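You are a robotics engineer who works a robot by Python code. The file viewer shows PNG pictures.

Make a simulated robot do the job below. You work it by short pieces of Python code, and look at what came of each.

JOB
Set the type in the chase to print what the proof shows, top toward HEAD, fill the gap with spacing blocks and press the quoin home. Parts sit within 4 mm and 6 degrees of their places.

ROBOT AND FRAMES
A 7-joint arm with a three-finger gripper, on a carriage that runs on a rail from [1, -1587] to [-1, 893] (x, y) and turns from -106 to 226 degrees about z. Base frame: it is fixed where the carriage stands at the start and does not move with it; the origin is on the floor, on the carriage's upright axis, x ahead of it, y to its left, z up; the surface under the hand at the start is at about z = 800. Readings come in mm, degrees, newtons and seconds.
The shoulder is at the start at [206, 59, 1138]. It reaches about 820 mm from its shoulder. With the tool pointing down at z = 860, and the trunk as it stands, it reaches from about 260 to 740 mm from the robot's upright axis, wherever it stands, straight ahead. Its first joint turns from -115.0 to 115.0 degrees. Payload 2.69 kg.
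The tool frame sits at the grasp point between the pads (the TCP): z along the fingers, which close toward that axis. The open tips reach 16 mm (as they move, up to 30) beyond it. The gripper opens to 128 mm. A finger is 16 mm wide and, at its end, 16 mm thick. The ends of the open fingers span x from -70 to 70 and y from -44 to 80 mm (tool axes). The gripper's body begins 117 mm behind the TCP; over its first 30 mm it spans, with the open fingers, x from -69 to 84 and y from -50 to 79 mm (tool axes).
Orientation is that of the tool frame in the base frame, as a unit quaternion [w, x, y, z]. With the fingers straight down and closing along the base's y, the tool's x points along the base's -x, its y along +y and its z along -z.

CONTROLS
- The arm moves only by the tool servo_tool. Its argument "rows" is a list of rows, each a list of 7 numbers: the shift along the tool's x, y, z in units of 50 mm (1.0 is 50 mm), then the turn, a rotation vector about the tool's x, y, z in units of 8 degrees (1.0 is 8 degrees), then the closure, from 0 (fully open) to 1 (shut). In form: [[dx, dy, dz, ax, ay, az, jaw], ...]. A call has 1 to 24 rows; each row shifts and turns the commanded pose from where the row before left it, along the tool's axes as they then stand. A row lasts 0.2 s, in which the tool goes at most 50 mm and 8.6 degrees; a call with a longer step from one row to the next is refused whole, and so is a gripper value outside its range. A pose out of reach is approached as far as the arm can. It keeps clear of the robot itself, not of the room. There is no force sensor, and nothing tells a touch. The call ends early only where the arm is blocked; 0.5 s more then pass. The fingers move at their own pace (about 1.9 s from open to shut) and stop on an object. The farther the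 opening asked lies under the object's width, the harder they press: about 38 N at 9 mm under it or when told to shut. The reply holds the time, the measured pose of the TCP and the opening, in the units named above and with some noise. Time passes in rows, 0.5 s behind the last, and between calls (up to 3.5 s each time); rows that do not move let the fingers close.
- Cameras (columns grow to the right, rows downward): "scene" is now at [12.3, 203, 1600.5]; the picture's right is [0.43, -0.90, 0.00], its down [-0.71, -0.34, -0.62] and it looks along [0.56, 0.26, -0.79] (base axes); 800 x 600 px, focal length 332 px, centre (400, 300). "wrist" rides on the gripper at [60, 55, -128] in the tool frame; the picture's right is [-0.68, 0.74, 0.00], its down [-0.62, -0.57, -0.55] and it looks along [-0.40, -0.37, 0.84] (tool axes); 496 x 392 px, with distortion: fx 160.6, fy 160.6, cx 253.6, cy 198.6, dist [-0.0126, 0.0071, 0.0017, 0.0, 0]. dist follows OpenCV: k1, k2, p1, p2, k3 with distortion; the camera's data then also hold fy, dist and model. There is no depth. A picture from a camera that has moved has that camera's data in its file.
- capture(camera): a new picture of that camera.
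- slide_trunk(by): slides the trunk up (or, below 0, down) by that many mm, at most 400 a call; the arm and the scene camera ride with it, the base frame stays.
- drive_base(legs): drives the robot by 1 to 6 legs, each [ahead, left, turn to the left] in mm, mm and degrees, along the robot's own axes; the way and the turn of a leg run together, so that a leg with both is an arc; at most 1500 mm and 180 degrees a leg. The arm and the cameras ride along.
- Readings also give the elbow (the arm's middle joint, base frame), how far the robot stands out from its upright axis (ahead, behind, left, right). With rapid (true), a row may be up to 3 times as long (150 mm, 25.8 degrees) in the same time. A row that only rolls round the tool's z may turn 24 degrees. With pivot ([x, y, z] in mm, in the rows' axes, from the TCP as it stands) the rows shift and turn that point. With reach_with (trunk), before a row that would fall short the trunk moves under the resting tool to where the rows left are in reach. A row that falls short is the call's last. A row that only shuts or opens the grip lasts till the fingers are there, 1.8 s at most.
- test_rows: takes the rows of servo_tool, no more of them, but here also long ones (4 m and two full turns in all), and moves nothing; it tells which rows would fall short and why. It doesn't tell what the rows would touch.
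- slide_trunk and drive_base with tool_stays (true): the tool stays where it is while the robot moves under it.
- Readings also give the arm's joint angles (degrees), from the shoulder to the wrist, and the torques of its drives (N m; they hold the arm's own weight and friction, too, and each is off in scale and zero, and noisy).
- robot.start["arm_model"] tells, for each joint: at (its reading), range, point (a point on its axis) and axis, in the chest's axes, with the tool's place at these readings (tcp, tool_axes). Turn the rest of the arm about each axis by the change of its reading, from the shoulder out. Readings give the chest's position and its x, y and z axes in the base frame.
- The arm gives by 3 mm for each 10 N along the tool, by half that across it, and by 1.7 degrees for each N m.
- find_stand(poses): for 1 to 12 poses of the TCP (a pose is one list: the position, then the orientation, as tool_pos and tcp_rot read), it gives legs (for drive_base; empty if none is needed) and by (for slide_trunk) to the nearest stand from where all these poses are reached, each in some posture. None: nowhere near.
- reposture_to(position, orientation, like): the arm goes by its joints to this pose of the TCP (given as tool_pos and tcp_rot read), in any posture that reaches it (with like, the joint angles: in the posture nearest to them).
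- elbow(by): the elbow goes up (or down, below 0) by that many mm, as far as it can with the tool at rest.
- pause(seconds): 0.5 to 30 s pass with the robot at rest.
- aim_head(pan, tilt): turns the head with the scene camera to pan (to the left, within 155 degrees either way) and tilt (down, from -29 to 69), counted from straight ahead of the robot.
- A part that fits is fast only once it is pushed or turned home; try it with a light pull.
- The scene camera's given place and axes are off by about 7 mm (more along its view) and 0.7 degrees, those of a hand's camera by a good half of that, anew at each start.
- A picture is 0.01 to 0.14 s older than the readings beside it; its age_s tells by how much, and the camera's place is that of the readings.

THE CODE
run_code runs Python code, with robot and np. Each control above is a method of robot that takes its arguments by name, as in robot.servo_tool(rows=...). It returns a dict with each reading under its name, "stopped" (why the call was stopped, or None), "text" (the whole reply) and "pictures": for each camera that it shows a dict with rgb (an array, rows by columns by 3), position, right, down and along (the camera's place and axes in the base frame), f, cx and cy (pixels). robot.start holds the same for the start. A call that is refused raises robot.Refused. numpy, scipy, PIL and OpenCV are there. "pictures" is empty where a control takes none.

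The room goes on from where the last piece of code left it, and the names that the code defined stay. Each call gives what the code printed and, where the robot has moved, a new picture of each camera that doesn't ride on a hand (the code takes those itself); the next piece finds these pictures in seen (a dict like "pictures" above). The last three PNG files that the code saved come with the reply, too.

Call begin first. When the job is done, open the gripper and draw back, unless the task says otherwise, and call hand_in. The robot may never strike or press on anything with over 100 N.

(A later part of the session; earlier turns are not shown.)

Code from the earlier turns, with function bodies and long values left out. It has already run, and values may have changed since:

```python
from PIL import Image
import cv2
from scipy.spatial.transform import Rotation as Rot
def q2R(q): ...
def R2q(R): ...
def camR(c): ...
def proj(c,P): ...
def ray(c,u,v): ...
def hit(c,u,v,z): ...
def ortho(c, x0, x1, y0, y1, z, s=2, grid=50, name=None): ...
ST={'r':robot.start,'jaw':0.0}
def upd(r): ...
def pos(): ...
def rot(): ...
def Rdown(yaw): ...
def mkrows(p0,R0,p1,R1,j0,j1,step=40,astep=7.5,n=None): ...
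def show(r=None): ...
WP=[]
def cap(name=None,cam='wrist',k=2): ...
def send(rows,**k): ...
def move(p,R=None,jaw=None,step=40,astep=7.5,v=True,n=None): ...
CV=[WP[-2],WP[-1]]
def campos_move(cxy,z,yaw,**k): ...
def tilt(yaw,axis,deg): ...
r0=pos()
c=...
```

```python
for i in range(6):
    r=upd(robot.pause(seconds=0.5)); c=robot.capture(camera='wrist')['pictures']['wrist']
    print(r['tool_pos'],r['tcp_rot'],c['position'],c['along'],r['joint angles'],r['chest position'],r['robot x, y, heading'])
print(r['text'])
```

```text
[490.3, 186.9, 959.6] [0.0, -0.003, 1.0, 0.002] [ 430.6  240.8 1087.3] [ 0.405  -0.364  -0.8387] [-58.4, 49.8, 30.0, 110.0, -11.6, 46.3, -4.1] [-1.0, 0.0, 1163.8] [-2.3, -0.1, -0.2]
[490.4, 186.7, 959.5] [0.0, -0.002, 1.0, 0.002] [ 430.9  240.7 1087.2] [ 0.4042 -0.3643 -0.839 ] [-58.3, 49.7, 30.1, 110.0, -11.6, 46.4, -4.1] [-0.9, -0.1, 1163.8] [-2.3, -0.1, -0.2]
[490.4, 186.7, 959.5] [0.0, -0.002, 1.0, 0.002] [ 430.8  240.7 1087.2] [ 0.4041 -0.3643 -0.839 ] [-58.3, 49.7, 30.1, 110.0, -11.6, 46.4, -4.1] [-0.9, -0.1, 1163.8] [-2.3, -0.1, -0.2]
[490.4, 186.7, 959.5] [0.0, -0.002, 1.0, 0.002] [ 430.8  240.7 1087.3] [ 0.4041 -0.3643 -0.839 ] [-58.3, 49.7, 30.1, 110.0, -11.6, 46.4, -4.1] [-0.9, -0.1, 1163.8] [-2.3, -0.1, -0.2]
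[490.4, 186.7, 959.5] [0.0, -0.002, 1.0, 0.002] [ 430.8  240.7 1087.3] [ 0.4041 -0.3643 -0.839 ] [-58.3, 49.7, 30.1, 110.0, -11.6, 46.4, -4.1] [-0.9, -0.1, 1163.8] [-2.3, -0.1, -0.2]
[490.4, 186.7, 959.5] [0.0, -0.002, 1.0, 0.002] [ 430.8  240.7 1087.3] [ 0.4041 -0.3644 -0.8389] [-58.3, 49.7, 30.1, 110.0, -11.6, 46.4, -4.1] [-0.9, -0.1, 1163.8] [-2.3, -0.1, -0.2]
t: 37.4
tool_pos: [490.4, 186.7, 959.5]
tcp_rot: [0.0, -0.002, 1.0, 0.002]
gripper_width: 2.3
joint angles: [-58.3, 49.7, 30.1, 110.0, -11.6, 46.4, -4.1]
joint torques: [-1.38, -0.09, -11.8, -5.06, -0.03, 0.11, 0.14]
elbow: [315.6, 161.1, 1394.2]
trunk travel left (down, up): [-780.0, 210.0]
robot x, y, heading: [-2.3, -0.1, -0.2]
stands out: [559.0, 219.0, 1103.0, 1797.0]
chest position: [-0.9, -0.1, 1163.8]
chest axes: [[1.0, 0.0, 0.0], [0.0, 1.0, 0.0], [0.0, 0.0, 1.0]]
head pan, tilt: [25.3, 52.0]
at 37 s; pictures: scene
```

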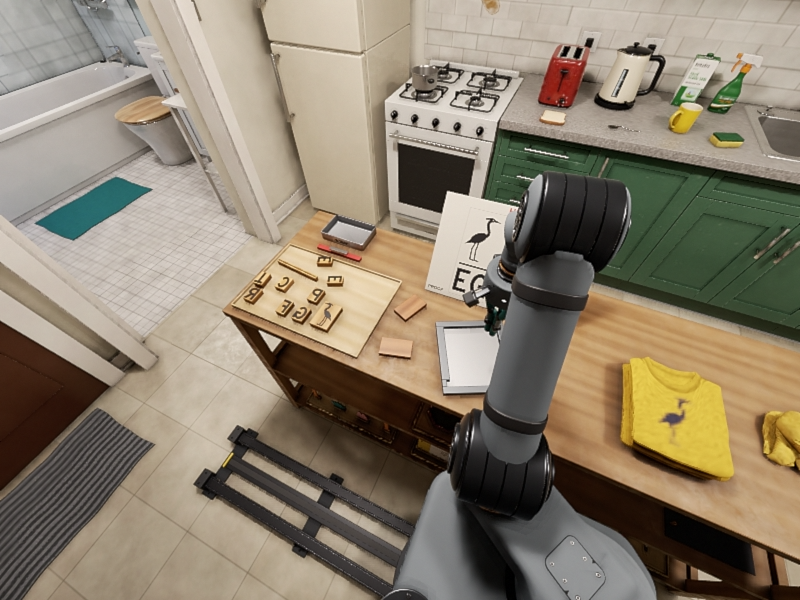

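```python
from scipy.optimize import least_squares
from scipy.ndimage import map_coordinates, gaussian_filter1d
c=cap(); print(np.round(c['tR'].T@(c['position']-c['tp']),2)); CV.append(c)
def corr(c,m):
    R=camR(c); d=dict(c); d['position']=c['position']+R@m[:3]
    R2=R@Rot.from_rotvec(np.radians(m[3:6])).as_matrix()
    d['right'],d['down'],d['along']=R2.T
    return d
def rect(cx,cy,th,L,W,z):
    a=np.array([np.cos(np.radians(th)),np.sin(np.radians(th)),0]); b=np.array([-a[1],a[0],0]); C=np.array([cx,cy,z])
    return np.array([C+a*L/2+b*W/2,C-a*L/2+b*W/2,C-a*L/2-b*W/2,C+a*L/2-b*W/2])
def fingermask(c):
    im=c['rgb'].astype(int)
    m=((im[...,1]>im[...,0]+8)).astype(np.uint8)
    m=cv2.dilate(m,np.ones((13,13),np.uint8)); m[330:]=1; m[:4]=1
    return m
def edgepts(c,A,B,chan,rng=5,n=25,sign=0,minq=4,mask=None):
    t=np.linspace(0.06,0.94,n)[:,None]; P=A+(B-A)*t
    uv=proj(c,P); uv2=proj(c,P+(B-A)*0.01); tg=uv2-uv; tg/=np.linalg.norm(tg,axis=1)[:,None]+1e-9
    nr=np.stack([tg[:,1],-tg[:,0]],1); s=np.arange(-rng,rng+.01,0.25); out=[]
    for u,nn,tt in zip(uv,nr,tg):
        if not(6<u[0]<chan.shape[1]-6 and 6<u[1]<chan.shape[0]-6): continue
        if mask is not None and mask[int(u[1]),int(u[0])]: continue
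        pr=0
        for k in (-1.5,0,1.5):
            q=u+tt*k+s[:,None]*nn; pr=pr+map_coordinates(chan,[q[:,1],q[:,0]],order=1)/3
        g=gaussian_filter1d(pr,2.5,order=1)*4
        g=np.abs(g) if sign==0 else g*sign
        i=np.argmax(g)
        if g[i]<minq or i in(0,len(s)-1): continue
        d=0.5*(g[i-1]-g[i+1])/(g[i-1]-2*g[i]+g[i+1]); out.append(u+nn*(s[i]+d*0.25))
    return np.array(out).reshape(-1,2)
def linres(c,A,B,uv):
    P=A+(B-A)*np.linspace(0,1,12)[:,None]
    if len(uv)==0: return np.zeros(0)
    K=np.array([[c['f'],0,c['cx']],[0,c.get('fy',c['f']),c['cy']],[0,0,1]])
    xy=cv2.undistortPoints(uv.reshape(-1,1,2),K,np.array(c.get('dist',np.zeros(5)))).reshape(-1,2)
    R=camR(c); a=(A-c['position'])@R; b=(B-c['position'])@R; l=np.cross(a,b); l/=np.hypot(l[0],l[1])
    return (xy@l[:2]+l[2])*c['f']
x=np.array([0,0,0,0,0,0, 487,204,25.5,213,193,810.])
for it,rng in enumerate([9,5,3,3]):
    obs=[]
    K4=rect(*x[6:])
    for c in CV:
        cc=corr(c,x[:6]); im=c['rgb'].astype(float); chan=(im[...,0]-im[...,2])/(im.sum(2)+30)*400; m=fingermask(c)
        obs.append([edgepts(cc,K4[i],K4[(i+1)%4],chan,rng,mask=m) for i in range(4)])
    def res(x):
        K4=rect(*x[6:]); o=[]
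        for c,ob in zip(CV,obs):
            cc=corr(c,x[:6])
            for i in range(4): o.append(linres(cc,K4[i],K4[(i+1)%4],ob[i]))
        o.append(x[:3]/4*0.5); o.append(x[3:6]/0.4*0.5)
        return np.concatenate(o)
    s=least_squares(res,x,loss='soft_l1',f_scale=0.5); x=s.x
    print(np.round(x,2),len(s.fun),np.std(s.fun),np.median(abs(s.fun)))
K4=rect(*x[6:])
for c,ob in zip(CV,obs):
    cc=corr(c,x[:6]); print([ (len(ob[i]),round(float(np.median(linres(cc,K4[i],K4[(i+1)%4],ob[i]))),2)) if len(ob[i]) else None for i in range(4)])
XC=x.copy()
```

```text
[  59.38   54.75 -127.58]
[-1.8900e+00  6.0000e-02 -6.0300e+00 -5.0000e-01  4.4000e-01 -4.1000e-01
  4.8416e+02  2.0463e+02  2.6800e+01  2.1850e+02  1.9453e+02  8.1550e+02] 1043 0.8252202388305454 0.32711635102284153
[-1.9300e+00 -3.0000e-02 -6.1100e+00 -5.2000e-01  4.5000e-01 -4.0000e-01
  4.8415e+02  2.0463e+02  2.6800e+01  2.1860e+02  1.9455e+02  8.1546e+02] 1041 0.6221707260466809 0.3170148610001929
[-1.9700e+00 -3.0000e-02 -6.1300e+00 -5.2000e-01  4.5000e-01 -3.9000e-01
  4.8414e+02  2.0463e+02  2.6800e+01  2.1861e+02  1.9455e+02  8.1547e+02] 1038 0.5480092793175135 0.31567036457396064
[-1.9700e+00 -3.0000e-02 -6.1300e+00 -5.2000e-01  4.5000e-01 -3.9000e-01
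  4.8414e+02  2.0463e+02  2.6800e+01  2.1861e+02  1.9455e+02  8.1547e+02] 1038 0.5479365587633604 0.31561541163752593
[(25, -0.05), (25, 0.53), (19, 0.3), (25, -0.2)]
[(15, -0.3), (21, 0.02), (16, 0.59), (25, -0.14)]
[(19, 0.53), (25, -0.39), (14, -0.58), (22, -0.36)]
[(25, 0.0), (14, -0.51), (25, 0.08), (25, 0.22)]
[(6, 1.27), (17, -0.66), (18, 0.9), (25, 1.52)]
[(22, -0.53), (13, 0.41), (25, 0.2), (17, -0.25)]
[(25, -0.11), (8, -0.5), (17, -0.54), (16, -0.31)]
[(15, 0.26), (21, -0.03), (13, -0.91), (25, -0.32)]
[(16, -0.41), (5, 0.19), (25, 0.15), (17, 0.08)]
[(17, 0.35), (22, 0.95), (17, 0.62), (25, -0.24)]
[(25, 0.21), (25, -0.0), (15, -0.48), (24, 0.0)]
[(25, -0.68), (22, -0.18), (16, 0.63), (25, 0.21)]
[(25, 0.29), (25, -0.23), (13, 0.11), (25, -0.04)]
at 37 s; pictures: none, as the robot has not moved
```

```python
M=XC[:6].copy()
def frame_ortho(c,O,th,a0,a1,b0,b1,z,s=4,grid=10,label=True):
    # picture right = +a (direction th), picture up = +b (th+90)
    A=np.array([np.cos(np.radians(th)),np.sin(np.radians(th)),0]); B=np.array([-A[1],A[0],0])
    W=int((a1-a0)*s); H=int((b1-b0)*s)
    aa,bb=np.meshgrid(a0+(np.arange(W)+.5)/s,b1-(np.arange(H)+.5)/s)
    P=np.array([O[0],O[1],z])+aa.reshape(-1,1)*A+bb.reshape(-1,1)*B
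    uv=proj(c,P).astype(np.float32)
    im=np.ascontiguousarray(cv2.remap(c['rgb'],uv[:,0].reshape(H,W),uv[:,1].reshape(H,W),cv2.INTER_CUBIC))
    if grid: im=gridon(im,a0,a1,b0,b1,s,grid)
    return im
def gridon(im,a0,a1,b0,b1,s,grid):
    im=np.ascontiguousarray(im).copy(); H,W=im.shape[:2]; ov=im.copy()
    for a in np.arange(np.ceil(a0/grid)*grid,a1,grid):
        r=int(round((a-a0)*s-.5)); cv2.line(ov,(r,0),(r,H),(0,120,255),1)
    for b in np.arange(np.ceil(b0/grid)*grid,b1,grid):
        r=int(round((b1-b)*s-.5)); cv2.line(ov,(0,r),(W,r),(0,120,255),1)
    im=cv2.addWeighted(im,0.72,ov,0.28,0)
    g2=grid if grid*s>=38 else grid*2
    for a in np.arange(np.ceil(a0/g2)*g2,a1,g2): cv2.putText(im,str(int(a)),(int((a-a0)*s)+1,11),0,0.38,(0,0,255),1)
    for b in np.arange(np.ceil(b0/g2)*g2,b1,g2): cv2.putText(im,str(int(b)),(1,int((b1-b)*s)-2),0,0.38,(0,0,255),1)
    return im
# chase frame: b toward HEAD, a to the right when HEAD is up (toward the quoin slot)
CO=XC[6:8].copy(); CTH=XC[8]+180; CZ=XC[11]
ims=[frame_ortho(corr(CV[i],M),CO,CTH,-120,120,-110,110,CZ,s=3.5) for i in (3,4,11,5)]
Image.fromarray(np.vstack([np.hstack(ims[:2]),np.hstack(ims[2:])])).save('a.png')
```

```text
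at 37 s; pictures: a.png
```

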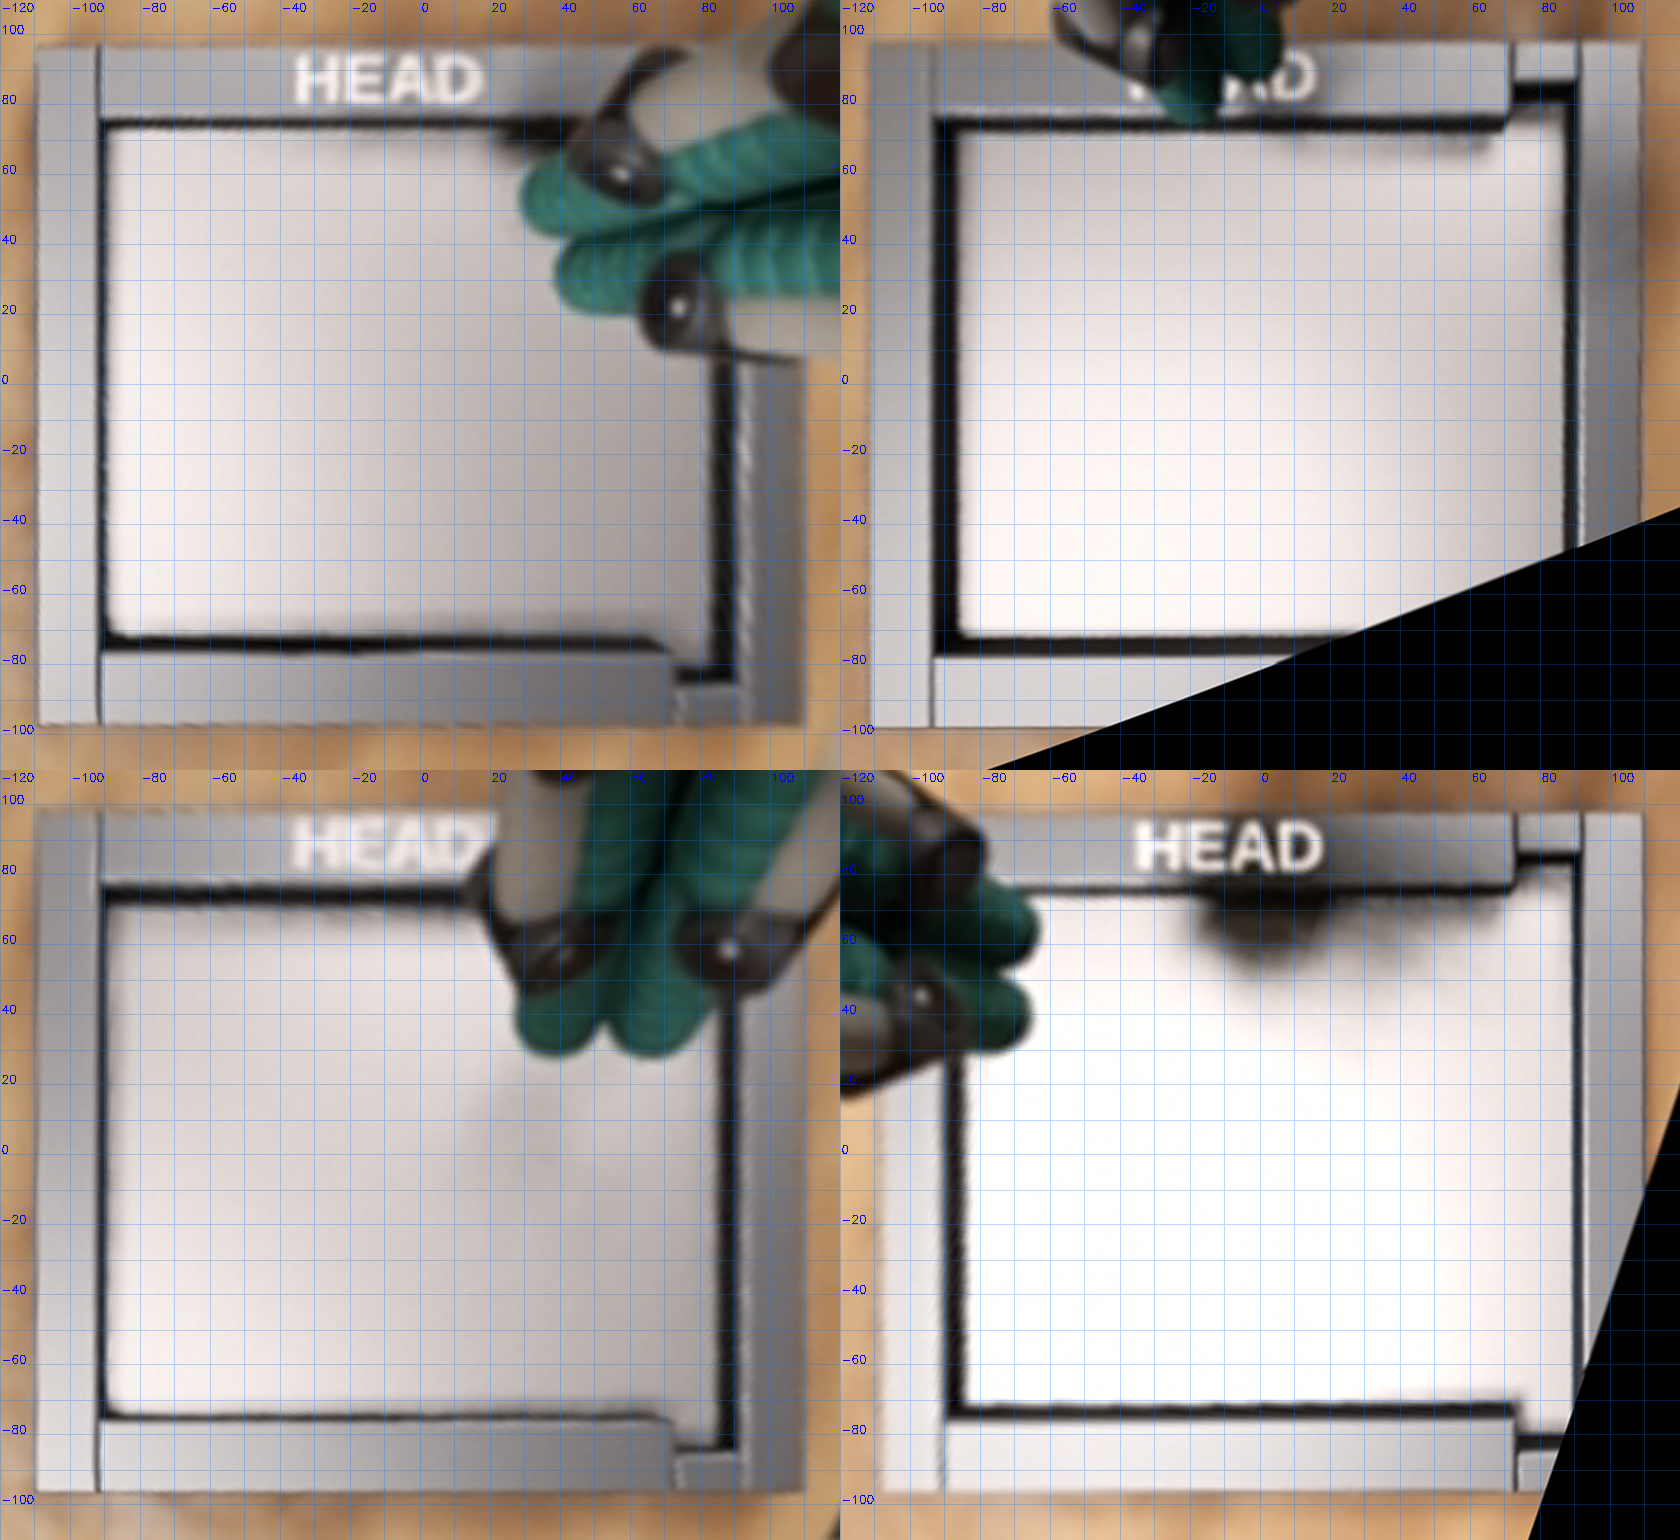

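```python
move([500,60,1000],0)
r=upd(robot.drive_base(legs=[[0,450,0]])); print(r['text'])
r=upd(robot.aim_head(pan=25,tilt=60))
```

```text
t 38.8 p [499.0, 61.7, 1000.1] ypr [-0.2  0.1  0.1] w 2.3 q [-45.3, 54.1, 21.5, 111.6, -14.4, 54.9, -23.2] stop None
   err [-1.   1.7  0.1]
t: 41.6
tool_pos: [497.2, 507.3, 999.2]
tcp_rot: [-0.002, 0.0, 1.0, 0.002]
gripper_width: 2.3
joint angles: [-45.2, 54.1, 21.5, 111.6, -14.3, 54.9, -23.4]
joint torques: [-1.4, -0.39, -10.89, -5.37, 0.08, 0.21, 0.11]
elbow: [304.0, 535.9, 1414.2]
trunk travel left (down, up): [-776.0, 214.0]
robot x, y, heading: [-1.5, 446.4, 0.2]
stands out: [568.0, 218.0, 657.0, 2243.0]
chest position: [-0.4, 444.4, 1159.3]
chest axes: [[1.0, 0.003, 0.0], [-0.003, 1.0, 0.0009], [0.0, -0.0009, 1.0]]
head pan, tilt: [25.3, 52.0]
at 43 s; pictures: scene
```

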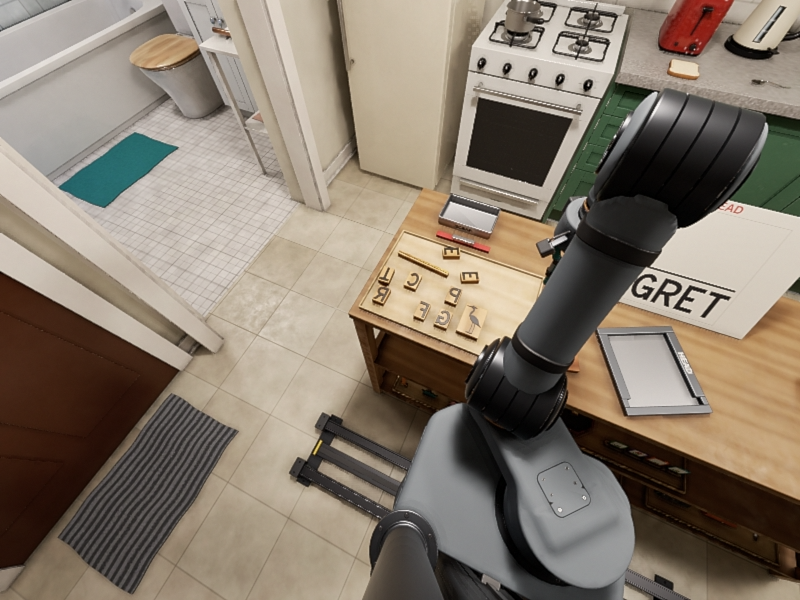

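```python
def settle(t=0.5): return upd(robot.pause(seconds=t))
settle()
ST['cp']=pos(); ST['cR']=rot()
def move(p,R=None,jaw=None,step=40,astep=7.5,v=True,n=None,wait=0):
    p=np.array(p,float)
    if R is None: R=ST['cR']
    elif np.isscalar(R): R=Rdown(R)
    j1=ST['jaw'] if jaw is None else jaw
    rows=mkrows(ST['cp'],ST['cR'],p,R,j1,j1,step,astep,n)
    r=send(rows); ST['jaw']=j1; ST['cR']=R; ST['cp']=p
    if r['stopped']: ST['cp']=pos(); ST['cR']=rot()
    if wait: settle(wait)
    if v: show(); print('   err',np.round(pos()-p,1))
    return r
TV=[]
for p,yaw in [([480,400,900],0),([580,400,900],0),([480,600,900],0),([480,720,900],0),([480,830,900],0),([590,800,900],0),([600,680,900],0),([690,720,920],0)]:
    move(p,yaw,wait=0.5); TV.append(cap())
Image.fromarray(np.vstack([np.hstack([c['rgb'] for c in TV[0:4]]),np.hstack([c['rgb'] for c in TV[4:8]])])).save('a.png')
```

```text
t 45.0 p [481.3, 399.3, 900.2] ypr [0.  0.2 0.1] w 2.3 q [-37.2, 63.1, 35.3, 118.4, -7.5, 30.6, -33.7] stop None
   err [ 1.3 -0.7  0.2]
t 47.2 p [579.4, 399.2, 899.4] ypr [0.  0.1 0.1] w 2.3 q [-29.2, 47.3, 45.0, 95.5, -11.7, 45.9, -30.1] stop None
   err [-0.6 -0.8 -0.6]
t 49.3 p [480.2, 597.1, 900.3] ypr [-0.1  0.   0.2] w 2.3 q [-57.3, 54.4, 36.4, 116.2, -7.8, 31.7, -5.1] stop None
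   err [ 0.2 -2.9  0.3]
t 50.8 p [480.5, 718.7, 900.4] ypr [-0.2 -0.1  0.2] w 2.3 q [-63.3, 42.9, 41.1, 104.8, -10.0, 39.5, 10.3] stop None
   err [ 0.5 -1.3  0.4]
t 52.3 p [480.8, 828.7, 900.8] ypr [-0.1  0.   0.1] w 2.3 q [-64.4, 30.4, 48.7, 86.9, -13.4, 51.5, 20.6] stop None
   err [ 0.8 -1.3  0.8]
t 54.3 p [591.6, 797.6, 900.9] ypr [-0.1 -0.1  0.1] w 2.3 q [-47.8, 19.1, 60.8, 59.9, -19.0, 69.6, 9.7] stop None
   err [ 1.6 -2.4  0.9]
t 56.5 p [601.7, 679.7, 900.1] ypr [-0.1  0.   0. ] w 2.3 q [-48.0, 33.4, 53.3, 77.1, -15.3, 57.9, -0.7] stop None
   err [ 1.7 -0.3  0.1]
t 58.5 p [685.6, 716.3, 920.0] ypr [-0.1 -0.1  0.1] w 2.3 q [-21.5, -2.0, 78.9, 15.0, -32.4, 103.8, -8.8] stop None
   err [-4.4 -3.7  0. ]
at 58 s; pictures: scene, a.png
```

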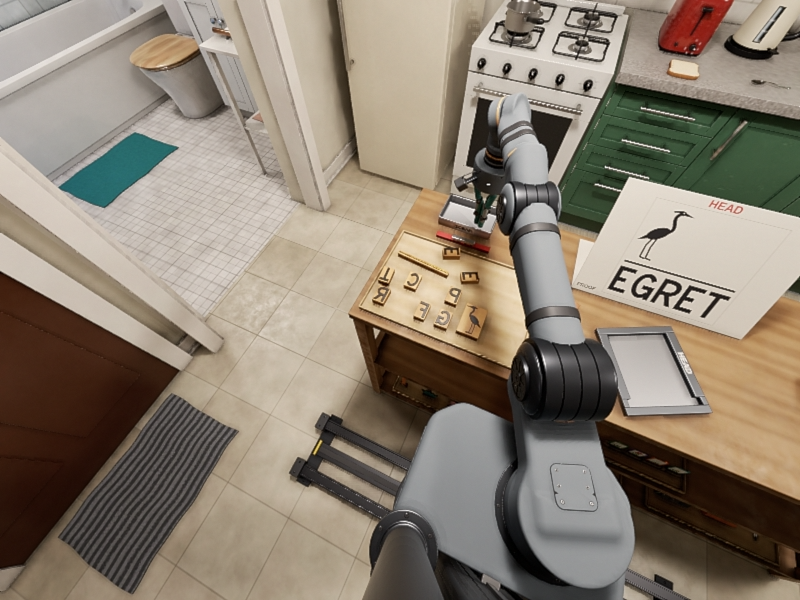

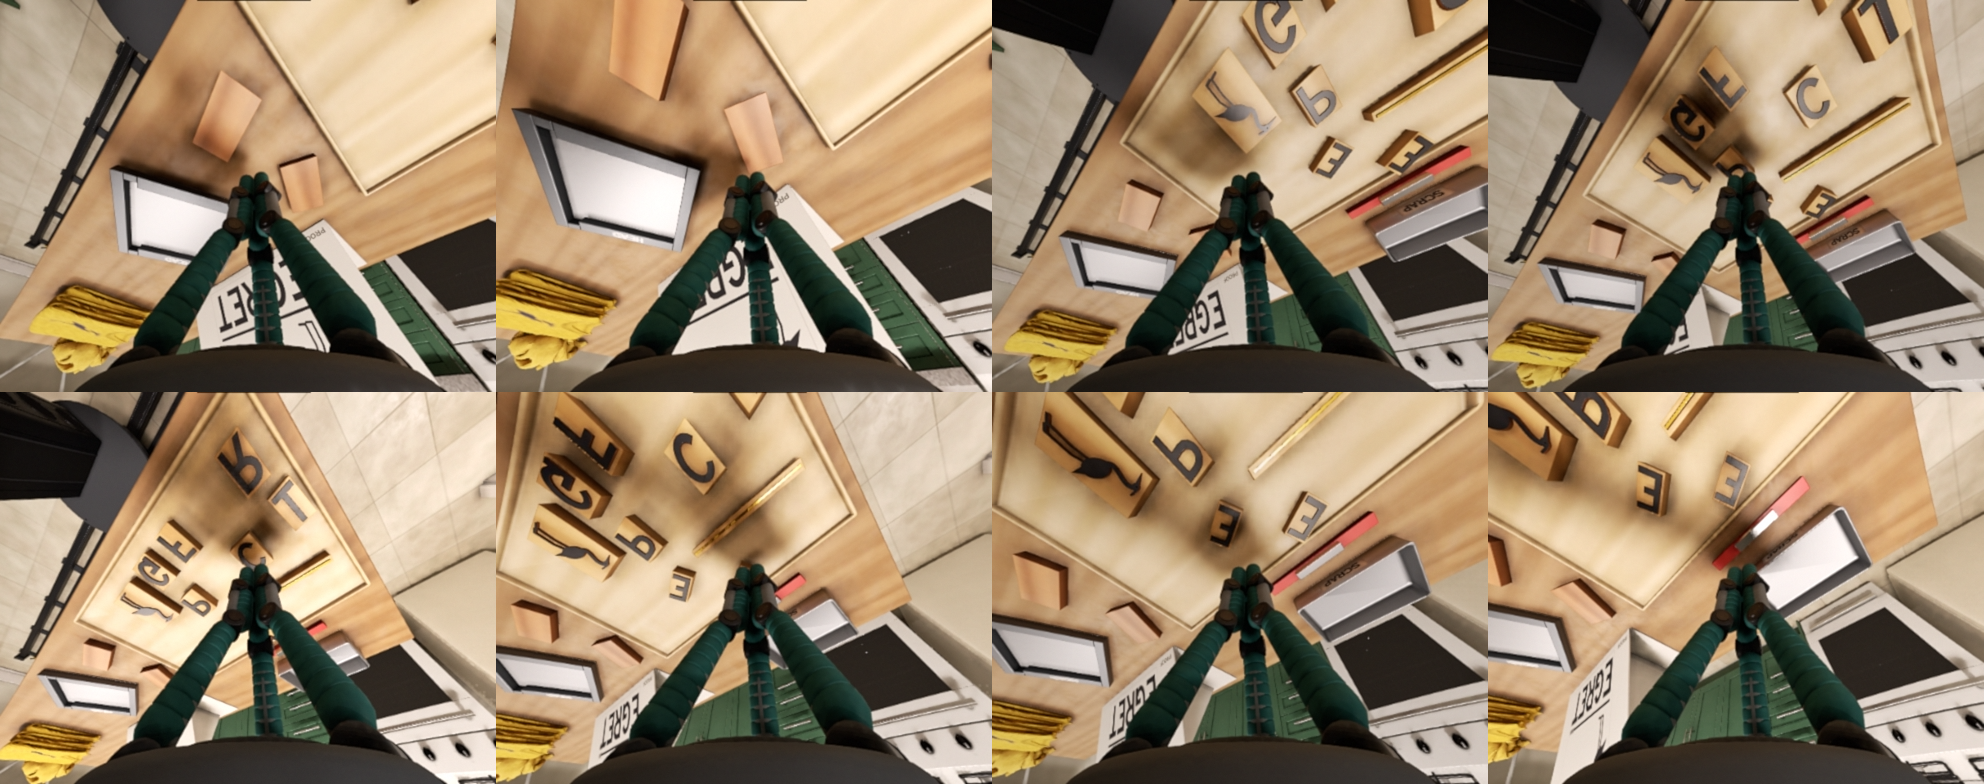

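```python
move([600,700,920],0)
ZT=826
a=ortho(corr(TV[2],M),350,530,590,800,ZT,s=4,grid=20)
b=ortho(corr(TV[4],M),350,530,740,950,ZT,s=4,grid=20)
c_=ortho(corr(TV[7],M),510,690,640,850,ZT,s=4,grid=20)
d=ortho(corr(TV[5],M),450,630,710,920,ZT,s=4,grid=20)
Image.fromarray(np.vstack([np.hstack([d,c_]),np.hstack([b,a])])).save('a.png')
a=ortho(corr(TV[0],M),350,490,330,490,816,s=5,grid=20)
b=ortho(corr(TV[1],M),490,630,350,510,816,s=5,grid=20)
Image.fromarray(np.hstack([a,b])).save('b.png')
Image.fromarray(np.hstack([cv2.resize(TV[i]['rgb'][50:250,180:430],None,fx=4,fy=4,interpolation=cv2.INTER_CUBIC) for i in (6,7)])).save('c.png')
```

```text
t 60.0 p [595.7, 696.1, 917.3] ypr [-0.1  0.1 -0. ] w 2.3 q [28.8, -67.8, 68.3, 38.3, -25.3, 87.3, 13.8] stop None
   err [-4.3 -3.9 -2.7]
at 60 s; pictures: scene, a.png, b.png, c.png
```

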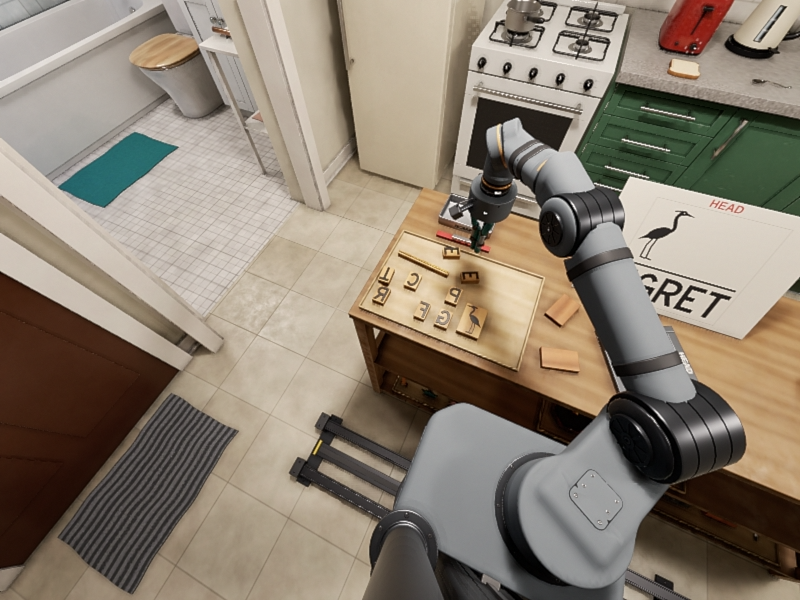

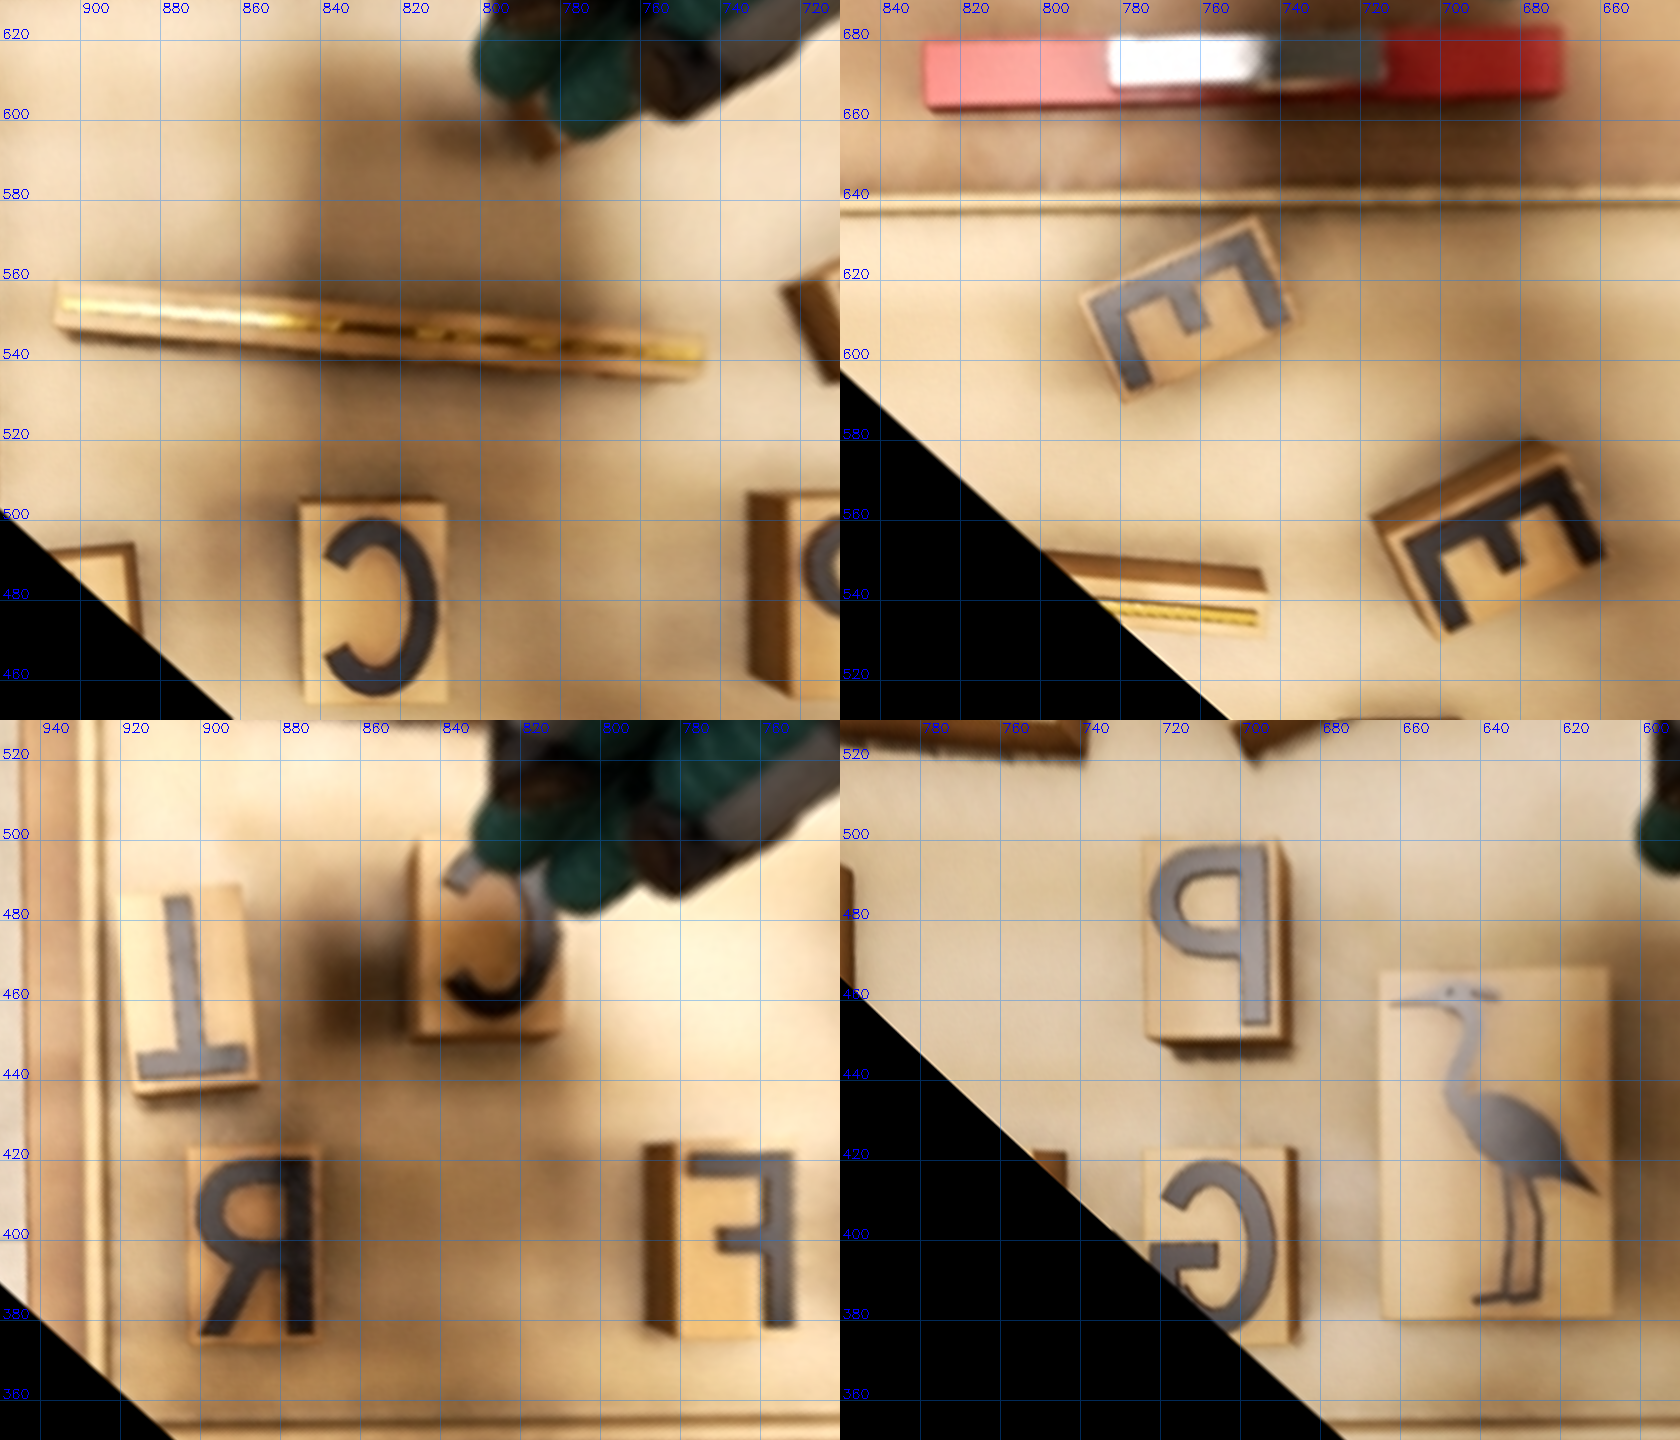

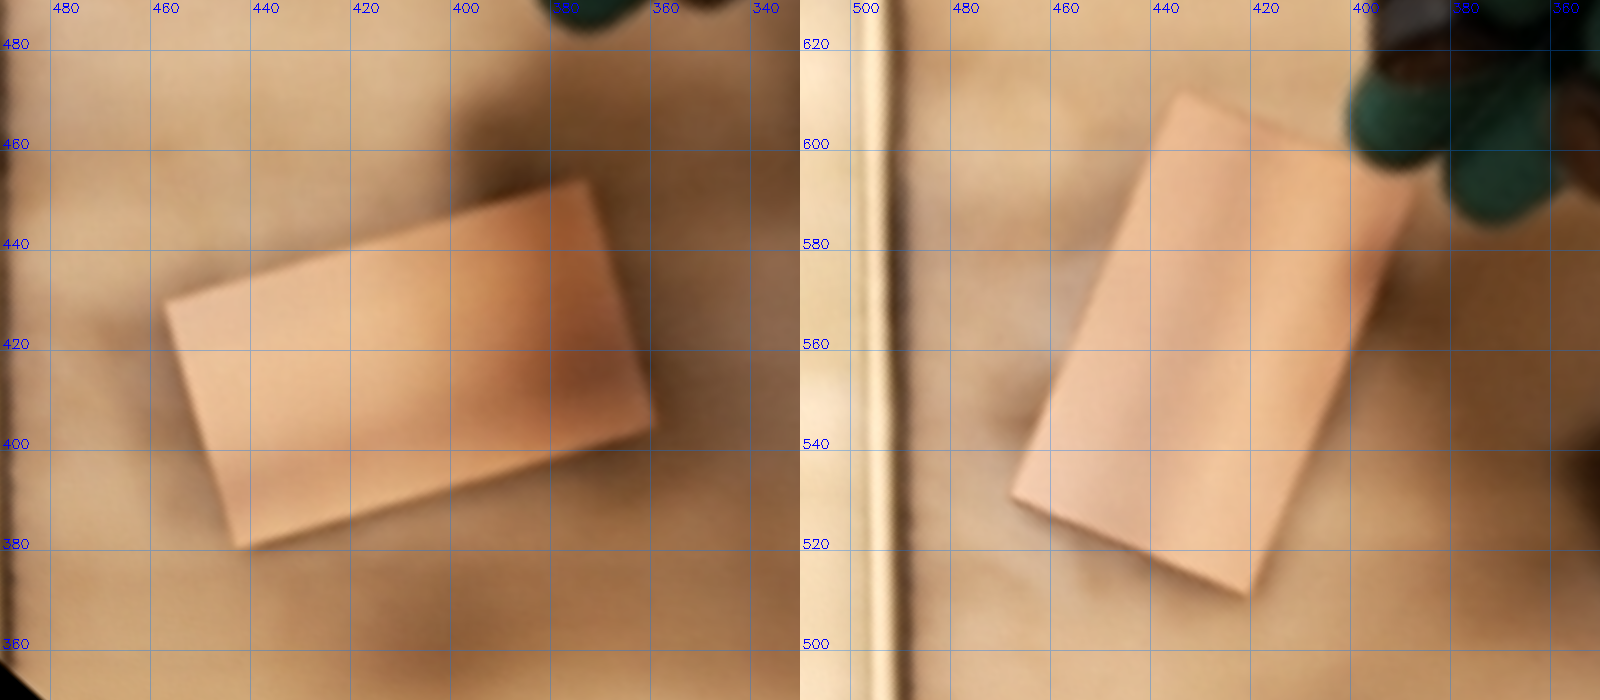

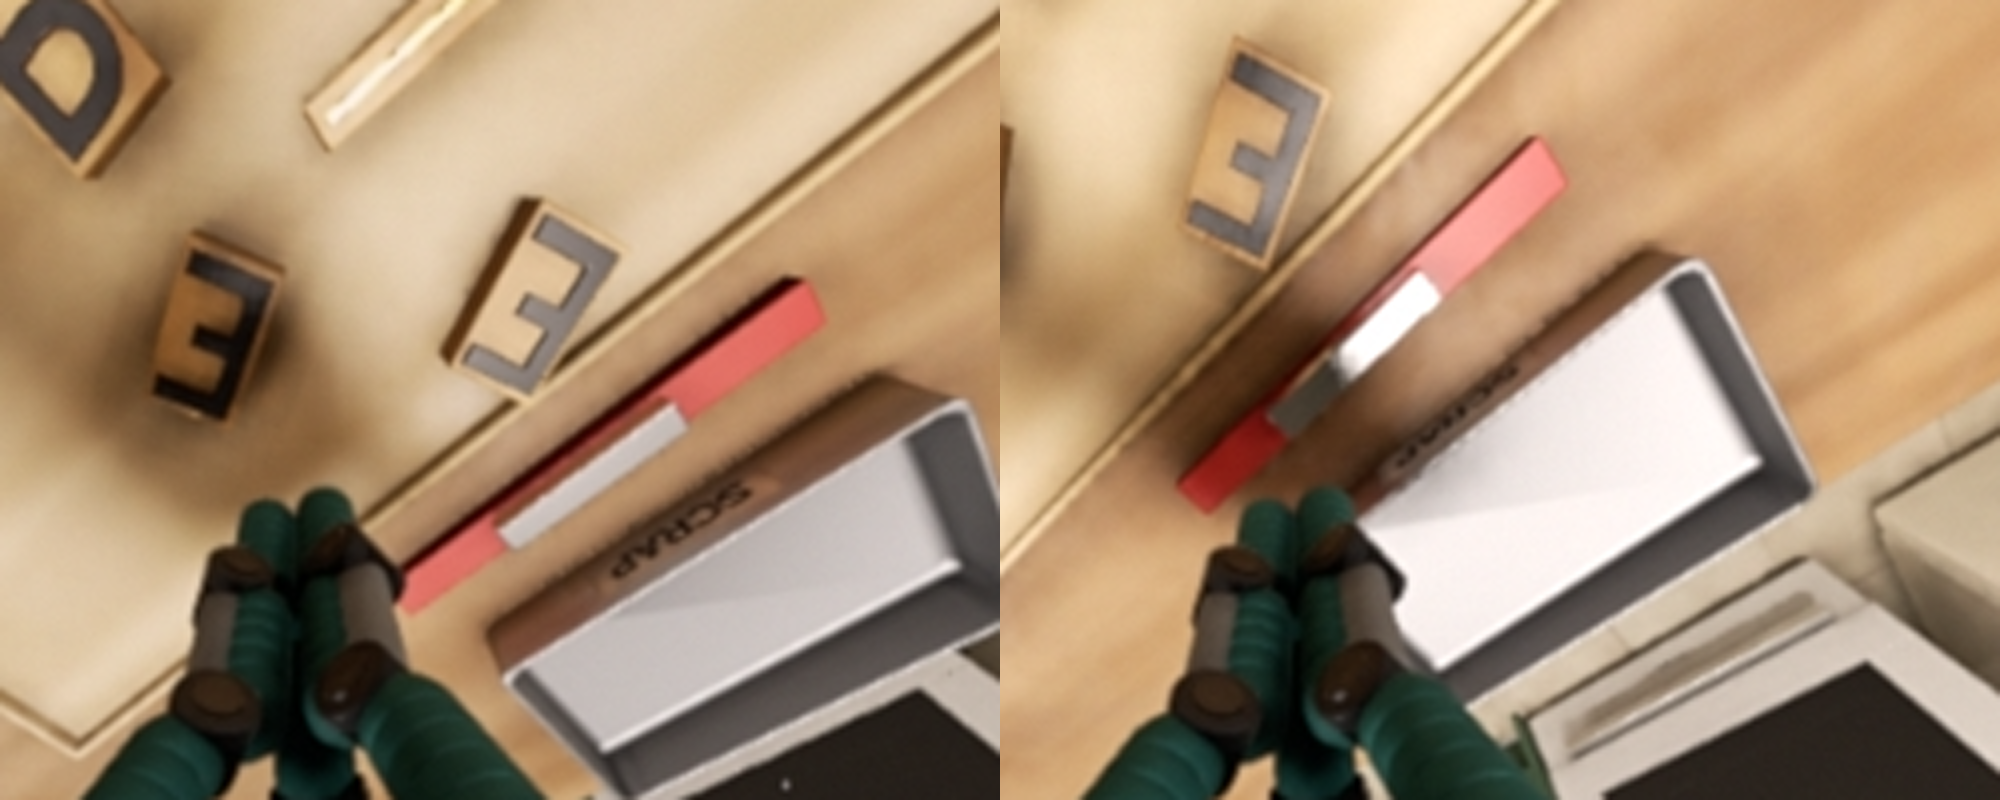

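```python
def gray(im): return cv2.cvtColor(im,cv2.COLOR_RGB2GRAY).astype(np.float32)
def chroma(im):
    im=im.astype(np.float32); return (im[...,0]-im[...,2])/(im.sum(2)+20)
def zscan(c1,c2,x,y,h,zs,f=chroma):
    out=[]
    for z in zs:
        a=f(ortho(corr(c1,M),x-h[0],x+h[0],y-h[1],y+h[1],z,s=2,grid=0)); b=f(ortho(corr(c2,M),x-h[0],x+h[0],y-h[1],y+h[1],z,s=2,grid=0))
        a=a-cv2.GaussianBlur(a,(0,0),8); b=b-cv2.GaussianBlur(b,(0,0),8)
        out.append(np.sum(a*b)/np.sqrt(np.sum(a*a)*np.sum(b*b)+1e-12))
    i=np.argmax(out); return zs[i],round(float(out[i]),2)
zs=np.arange(800,845,0.5)
print('bird',zscan(TV[2],TV[3],425,637,(38,24),zs),zscan(TV[2],TV[6],425,637,(38,24),zs))
print('F',zscan(TV[3],TV[4],400,768,(24,16),zs),zscan(TV[3],TV[5],400,768,(24,16),zs))
print('C',zscan(TV[3],TV[5],480,826,(24,16),zs))
print('P',zscan(TV[2],TV[6],476,708,(24,16),zs))
print('E',zscan(TV[6],TV[7],612,762,(20,22),zs),zscan(TV[2],TV[6],555,688,(20,22),zs))
def up(c,u0,v0,u1,v1,k=6,g=10):
    im=cv2.resize(c['rgb'][v0:v1,u0:u1],None,fx=k,fy=k,interpolation=cv2.INTER_CUBIC); ov=im.copy()
    for u in range(-(-u0//g)*g,u1,g):
        X=int((u-u0+.5)*k); cv2.line(ov,(X,0),(X,im.shape[0]),(0,120,255),1)
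    for v in range(-(-v0//g)*g,v1,g):
        Y=int((v-v0+.5)*k); cv2.line(ov,(0,Y),(im.shape[1],Y),(0,120,255),1)
    im=cv2.addWeighted(im,.75,ov,.25,0)
    for u in range(-(-u0//g)*g,u1,g): cv2.putText(im,str(u),(int((u-u0+.5)*k)+1,11),0,.38,(0,0,255),1)
    for v in range(-(-v0//g)*g,v1,g): cv2.putText(im,str(v),(1,int((v-v0+.5)*k)-2),0,.38,(0,0,255),1)
    return im
Image.fromarray(np.hstack([up(TV[6],30,0,180,140),up(TV[1],90,0,240,140)])).save('a.png')
```

```text
bird (np.float64(831.5), 0.43) (np.float64(828.5), 0.37)
F (np.float64(831.5), 0.57) (np.float64(826.0), 0.22)
C (np.float64(826.0), 0.42)
P (np.float64(827.0), 0.7)
E (np.float64(825.0), 0.29) (np.float64(826.5), 0.13)
at 60 s; pictures: a.png
```

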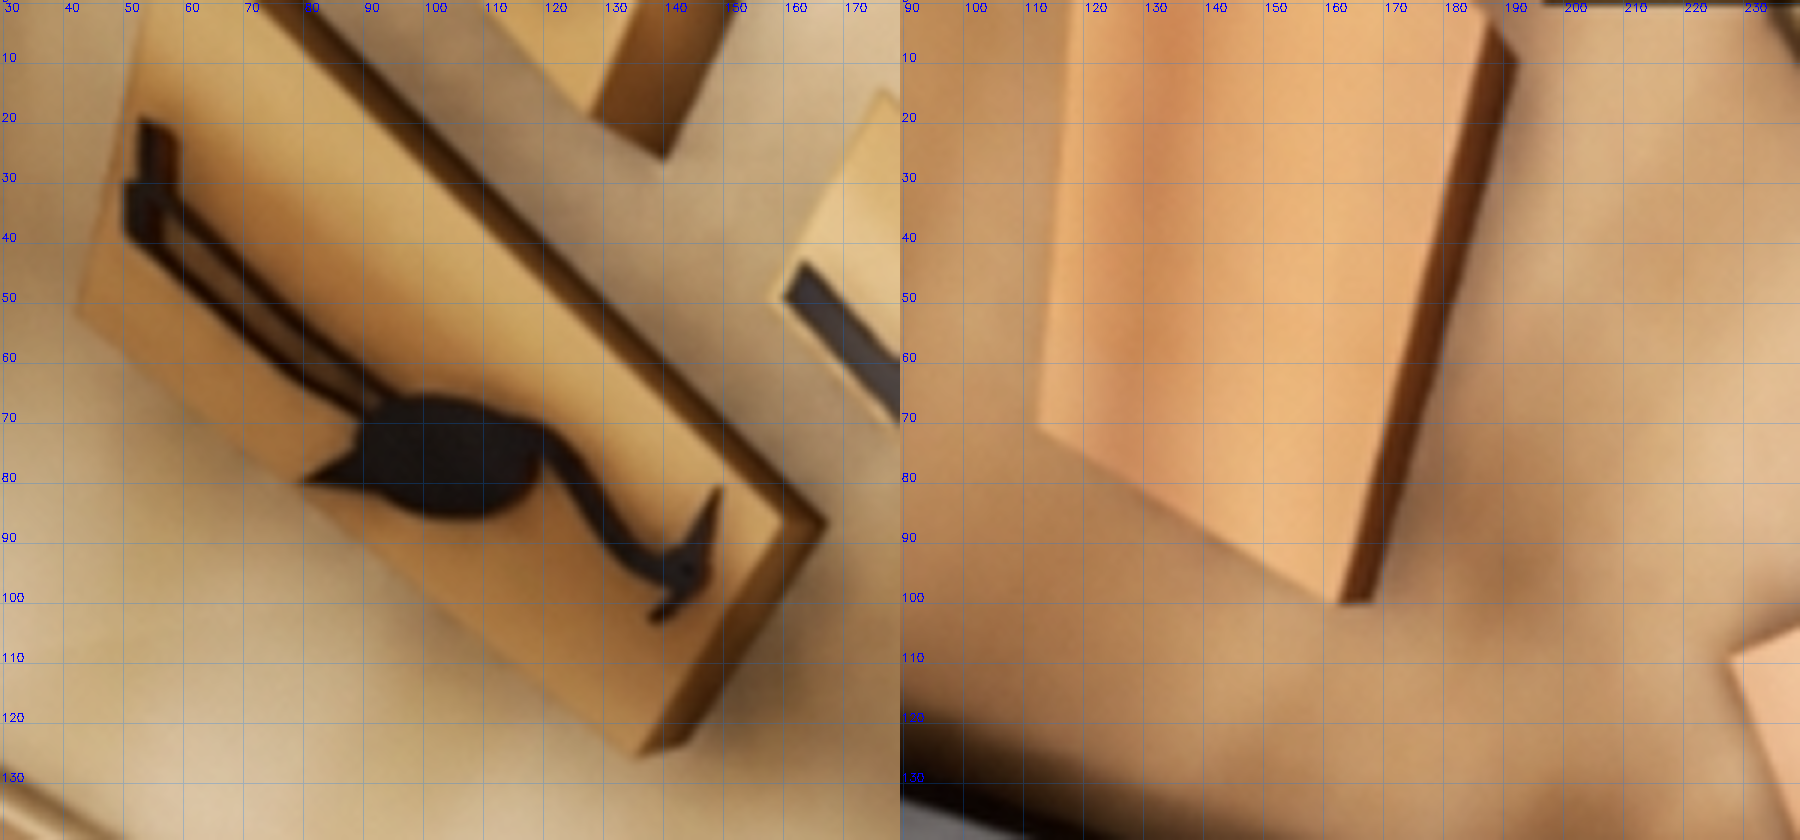

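```python
def zbottom(c,top,bot,zt):
    c=corr(c,M); P=hit(c,*top,zt); zz=np.arange(780,zt,0.1)
    uv=proj(c,np.stack([np.full_like(zz,P[0]),np.full_like(zz,P[1]),zz],1)); d=np.linalg.norm(uv-bot,axis=1); i=d.argmin()
    return np.round(P,1),round(zz[i],1),round(d[i],2)
print(zbottom(TV[6],(160,86.3),(167.7,86.7),825))
print(zbottom(TV[6],(135.5,125.8),(144.5,123),825))
print(zbottom(TV[6],(127.7,19),(140.5,26.3),825))
print(zbottom(TV[1],(162.5,100.3),(168.3,99.8),816))
print(zbottom(TV[1],(187.5,3),(192.7,9.5),816))
def tri(obs):
    A=np.zeros((3,3));b=np.zeros(3)
    for c,u,v in obs:
        c=corr(c,M); d=ray(c,u,v); Q=np.eye(3)-np.outer(d,d); A+=Q; b+=Q@c['position']
    P=np.linalg.solve(A,b); return np.round(P,1),[np.round(proj(corr(c,M),P)[0]-(u,v),1) for c,u,v in obs]
def pj(c,P): return proj(corr(c,M),P)[0]
print(tri([(TV[1],162.5,100.3),(TV[0],*pj(TV[0],[454.3,372.7,816]))]))
print(tri([(TV[1],112.3,71.3),(TV[0],*pj(TV[0],[404.7,358.7,816]))]))
print(tri([(TV[6],160,86.3),(TV[2],*pj(TV[2],[467.5,665.2,826]))]))
print(tri([(TV[6],135.5,125.8),(TV[2],*pj(TV[2],[468.3,607.7,826]))]))
print(tri([(TV[6],42,52),(TV[2],*pj(TV[2],[380.7,606.8,826]))]))
```

```text
(array([469.3, 664.6, 825. ]), np.float64(806.5), np.float64(0.09))
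(array([470.1, 607.7, 825. ]), np.float64(805.8), np.float64(0.19))
(array([425., 688., 825.]), np.float64(806.3), np.float64(0.36))
(array([454. , 371.2, 816. ]), np.float64(800.7), np.float64(0.03))
(array([429.7, 455.3, 816. ]), np.float64(802.3), np.float64(0.43))
(array([454.3, 372.1, 816.5]), [array([ 0.4, -0.5]), array([-0.3,  0.4])])
(array([404.7, 357.1, 815.9]), [array([ 0.9, -1. ]), array([-0.7,  0.8])])
(array([468.5, 664.8, 823.7]), [array([-0. , -0.8]), array([-0.2,  0.7])])
(array([469.3, 606.8, 823. ]), [array([ 0. , -0.3]), array([-0.1,  0.3])])
(array([380.8, 605.8, 824.1]), [array([-0.4, -1.1]), array([-0. ,  0.8])])
at 60 s; pictures: none, as the robot has not moved
```

```python
def move(p,R=None,jaw=None,step=40,astep=7.5,v=True,n=None,wait=0,fine=0,tol=0.4):
    p=np.array(p,float)
    if R is None: R=ST['cR']
    elif np.isscalar(R): R=Rdown(R)
    j1=ST['jaw'] if jaw is None else jaw
    rows=mkrows(ST['cp'],ST['cR'],p,R,j1,j1,step,astep,n)
    r=send(rows); ST['jaw']=j1; ST['cR']=R; ST['cp']=p
    if r['stopped']: ST['cp']=pos(); ST['cR']=rot()
    elif fine:
        for i in range(fine):
            settle(0.5)
            e=np.linalg.norm(pos()-p); ea=np.degrees(Rot.from_matrix(rot().T@R).magnitude())
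            if e<tol and ea<0.25: break
            if e>12: print('large error',e); break
            send(mkrows(pos(),rot(),p,R,j1,j1))
        settle(0.5)
    if wait: settle(wait)
    if v: show(); print('   err',np.round(pos()-p,1))
    return r
def jaw(w=None,j=None,v=True):
    if j is None: j=1-w/128
    r=upd(robot.servo_tool(rows=[[0,0,0,0,0,0,float(j)]])); ST['jaw']=j
    if v: show()
    return r
move([500,450,930],0); move([490,215,880],-20,fine=3)
FV=[]
for w in [0,16,32,48,64,80,96]:
    jaw(w); settle(); FV.append(cap())
Image.fromarray(np.vstack([np.hstack([up(c,180,130,340,240,k=4) for c in FV[0:3]]),np.hstack([up(c,180,130,340,240,k=4) for c in FV[3:6]])])).save('a.png')
```

```text
t 61.9 p [492.1, 446.0, 929.5] ypr [-0.  -0.1  0.2] w 2.3 q [87.0, -106.8, 49.9, 75.8, -16.9, 63.4, 2.7] stop None
   err [-7.9 -4.  -0.5]
t 67.7 p [489.3, 216.1, 879.9] ypr [-20.3   0.2  -0. ] w 2.3 q [95.7, -86.0, 56.3, 76.5, -14.8, 55.4, -3.9] stop None
   err [-0.7  1.1 -0.1]
t 67.9 p [489.3, 216.1, 879.9] ypr [-20.3   0.2  -0. ] w 2.3 q [95.7, -86.0, 56.3, 76.5, -14.8, 55.4, -3.9] stop None
t 69.0 p [489.3, 216.1, 879.9] ypr [-20.3   0.2  -0. ] w 16.1 q [95.7, -86.0, 56.3, 76.5, -14.8, 55.4, -3.9] stop None
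t 70.5 p [489.3, 216.1, 879.9] ypr [-20.3   0.2  -0. ] w 32.0 q [95.7, -86.0, 56.3, 76.5, -14.8, 55.4, -3.9] stop None
t 71.6 p [489.3, 216.1, 879.9] ypr [-20.3   0.2  -0. ] w 47.9 q [95.7, -86.0, 56.3, 76.5, -14.8, 55.4, -3.9] stop None
t 72.8 p [489.3, 216.2, 879.9] ypr [-20.3   0.2  -0. ] w 64.4 q [95.7, -86.0, 56.3, 76.5, -14.8, 55.4, -3.9] stop None
t 74.1 p [489.3, 216.2, 879.9] ypr [-20.3   0.2  -0. ] w 79.9 q [95.7, -86.0, 56.3, 76.5, -14.8, 55.4, -3.9] stop None
t 75.1 p [489.3, 216.2, 879.9] ypr [-20.3   0.2  -0. ] w 96.1 q [95.7, -86.0, 56.3, 76.5, -14.8, 55.4, -3.9] stop None
at 76 s; pictures: scene, a.png
```

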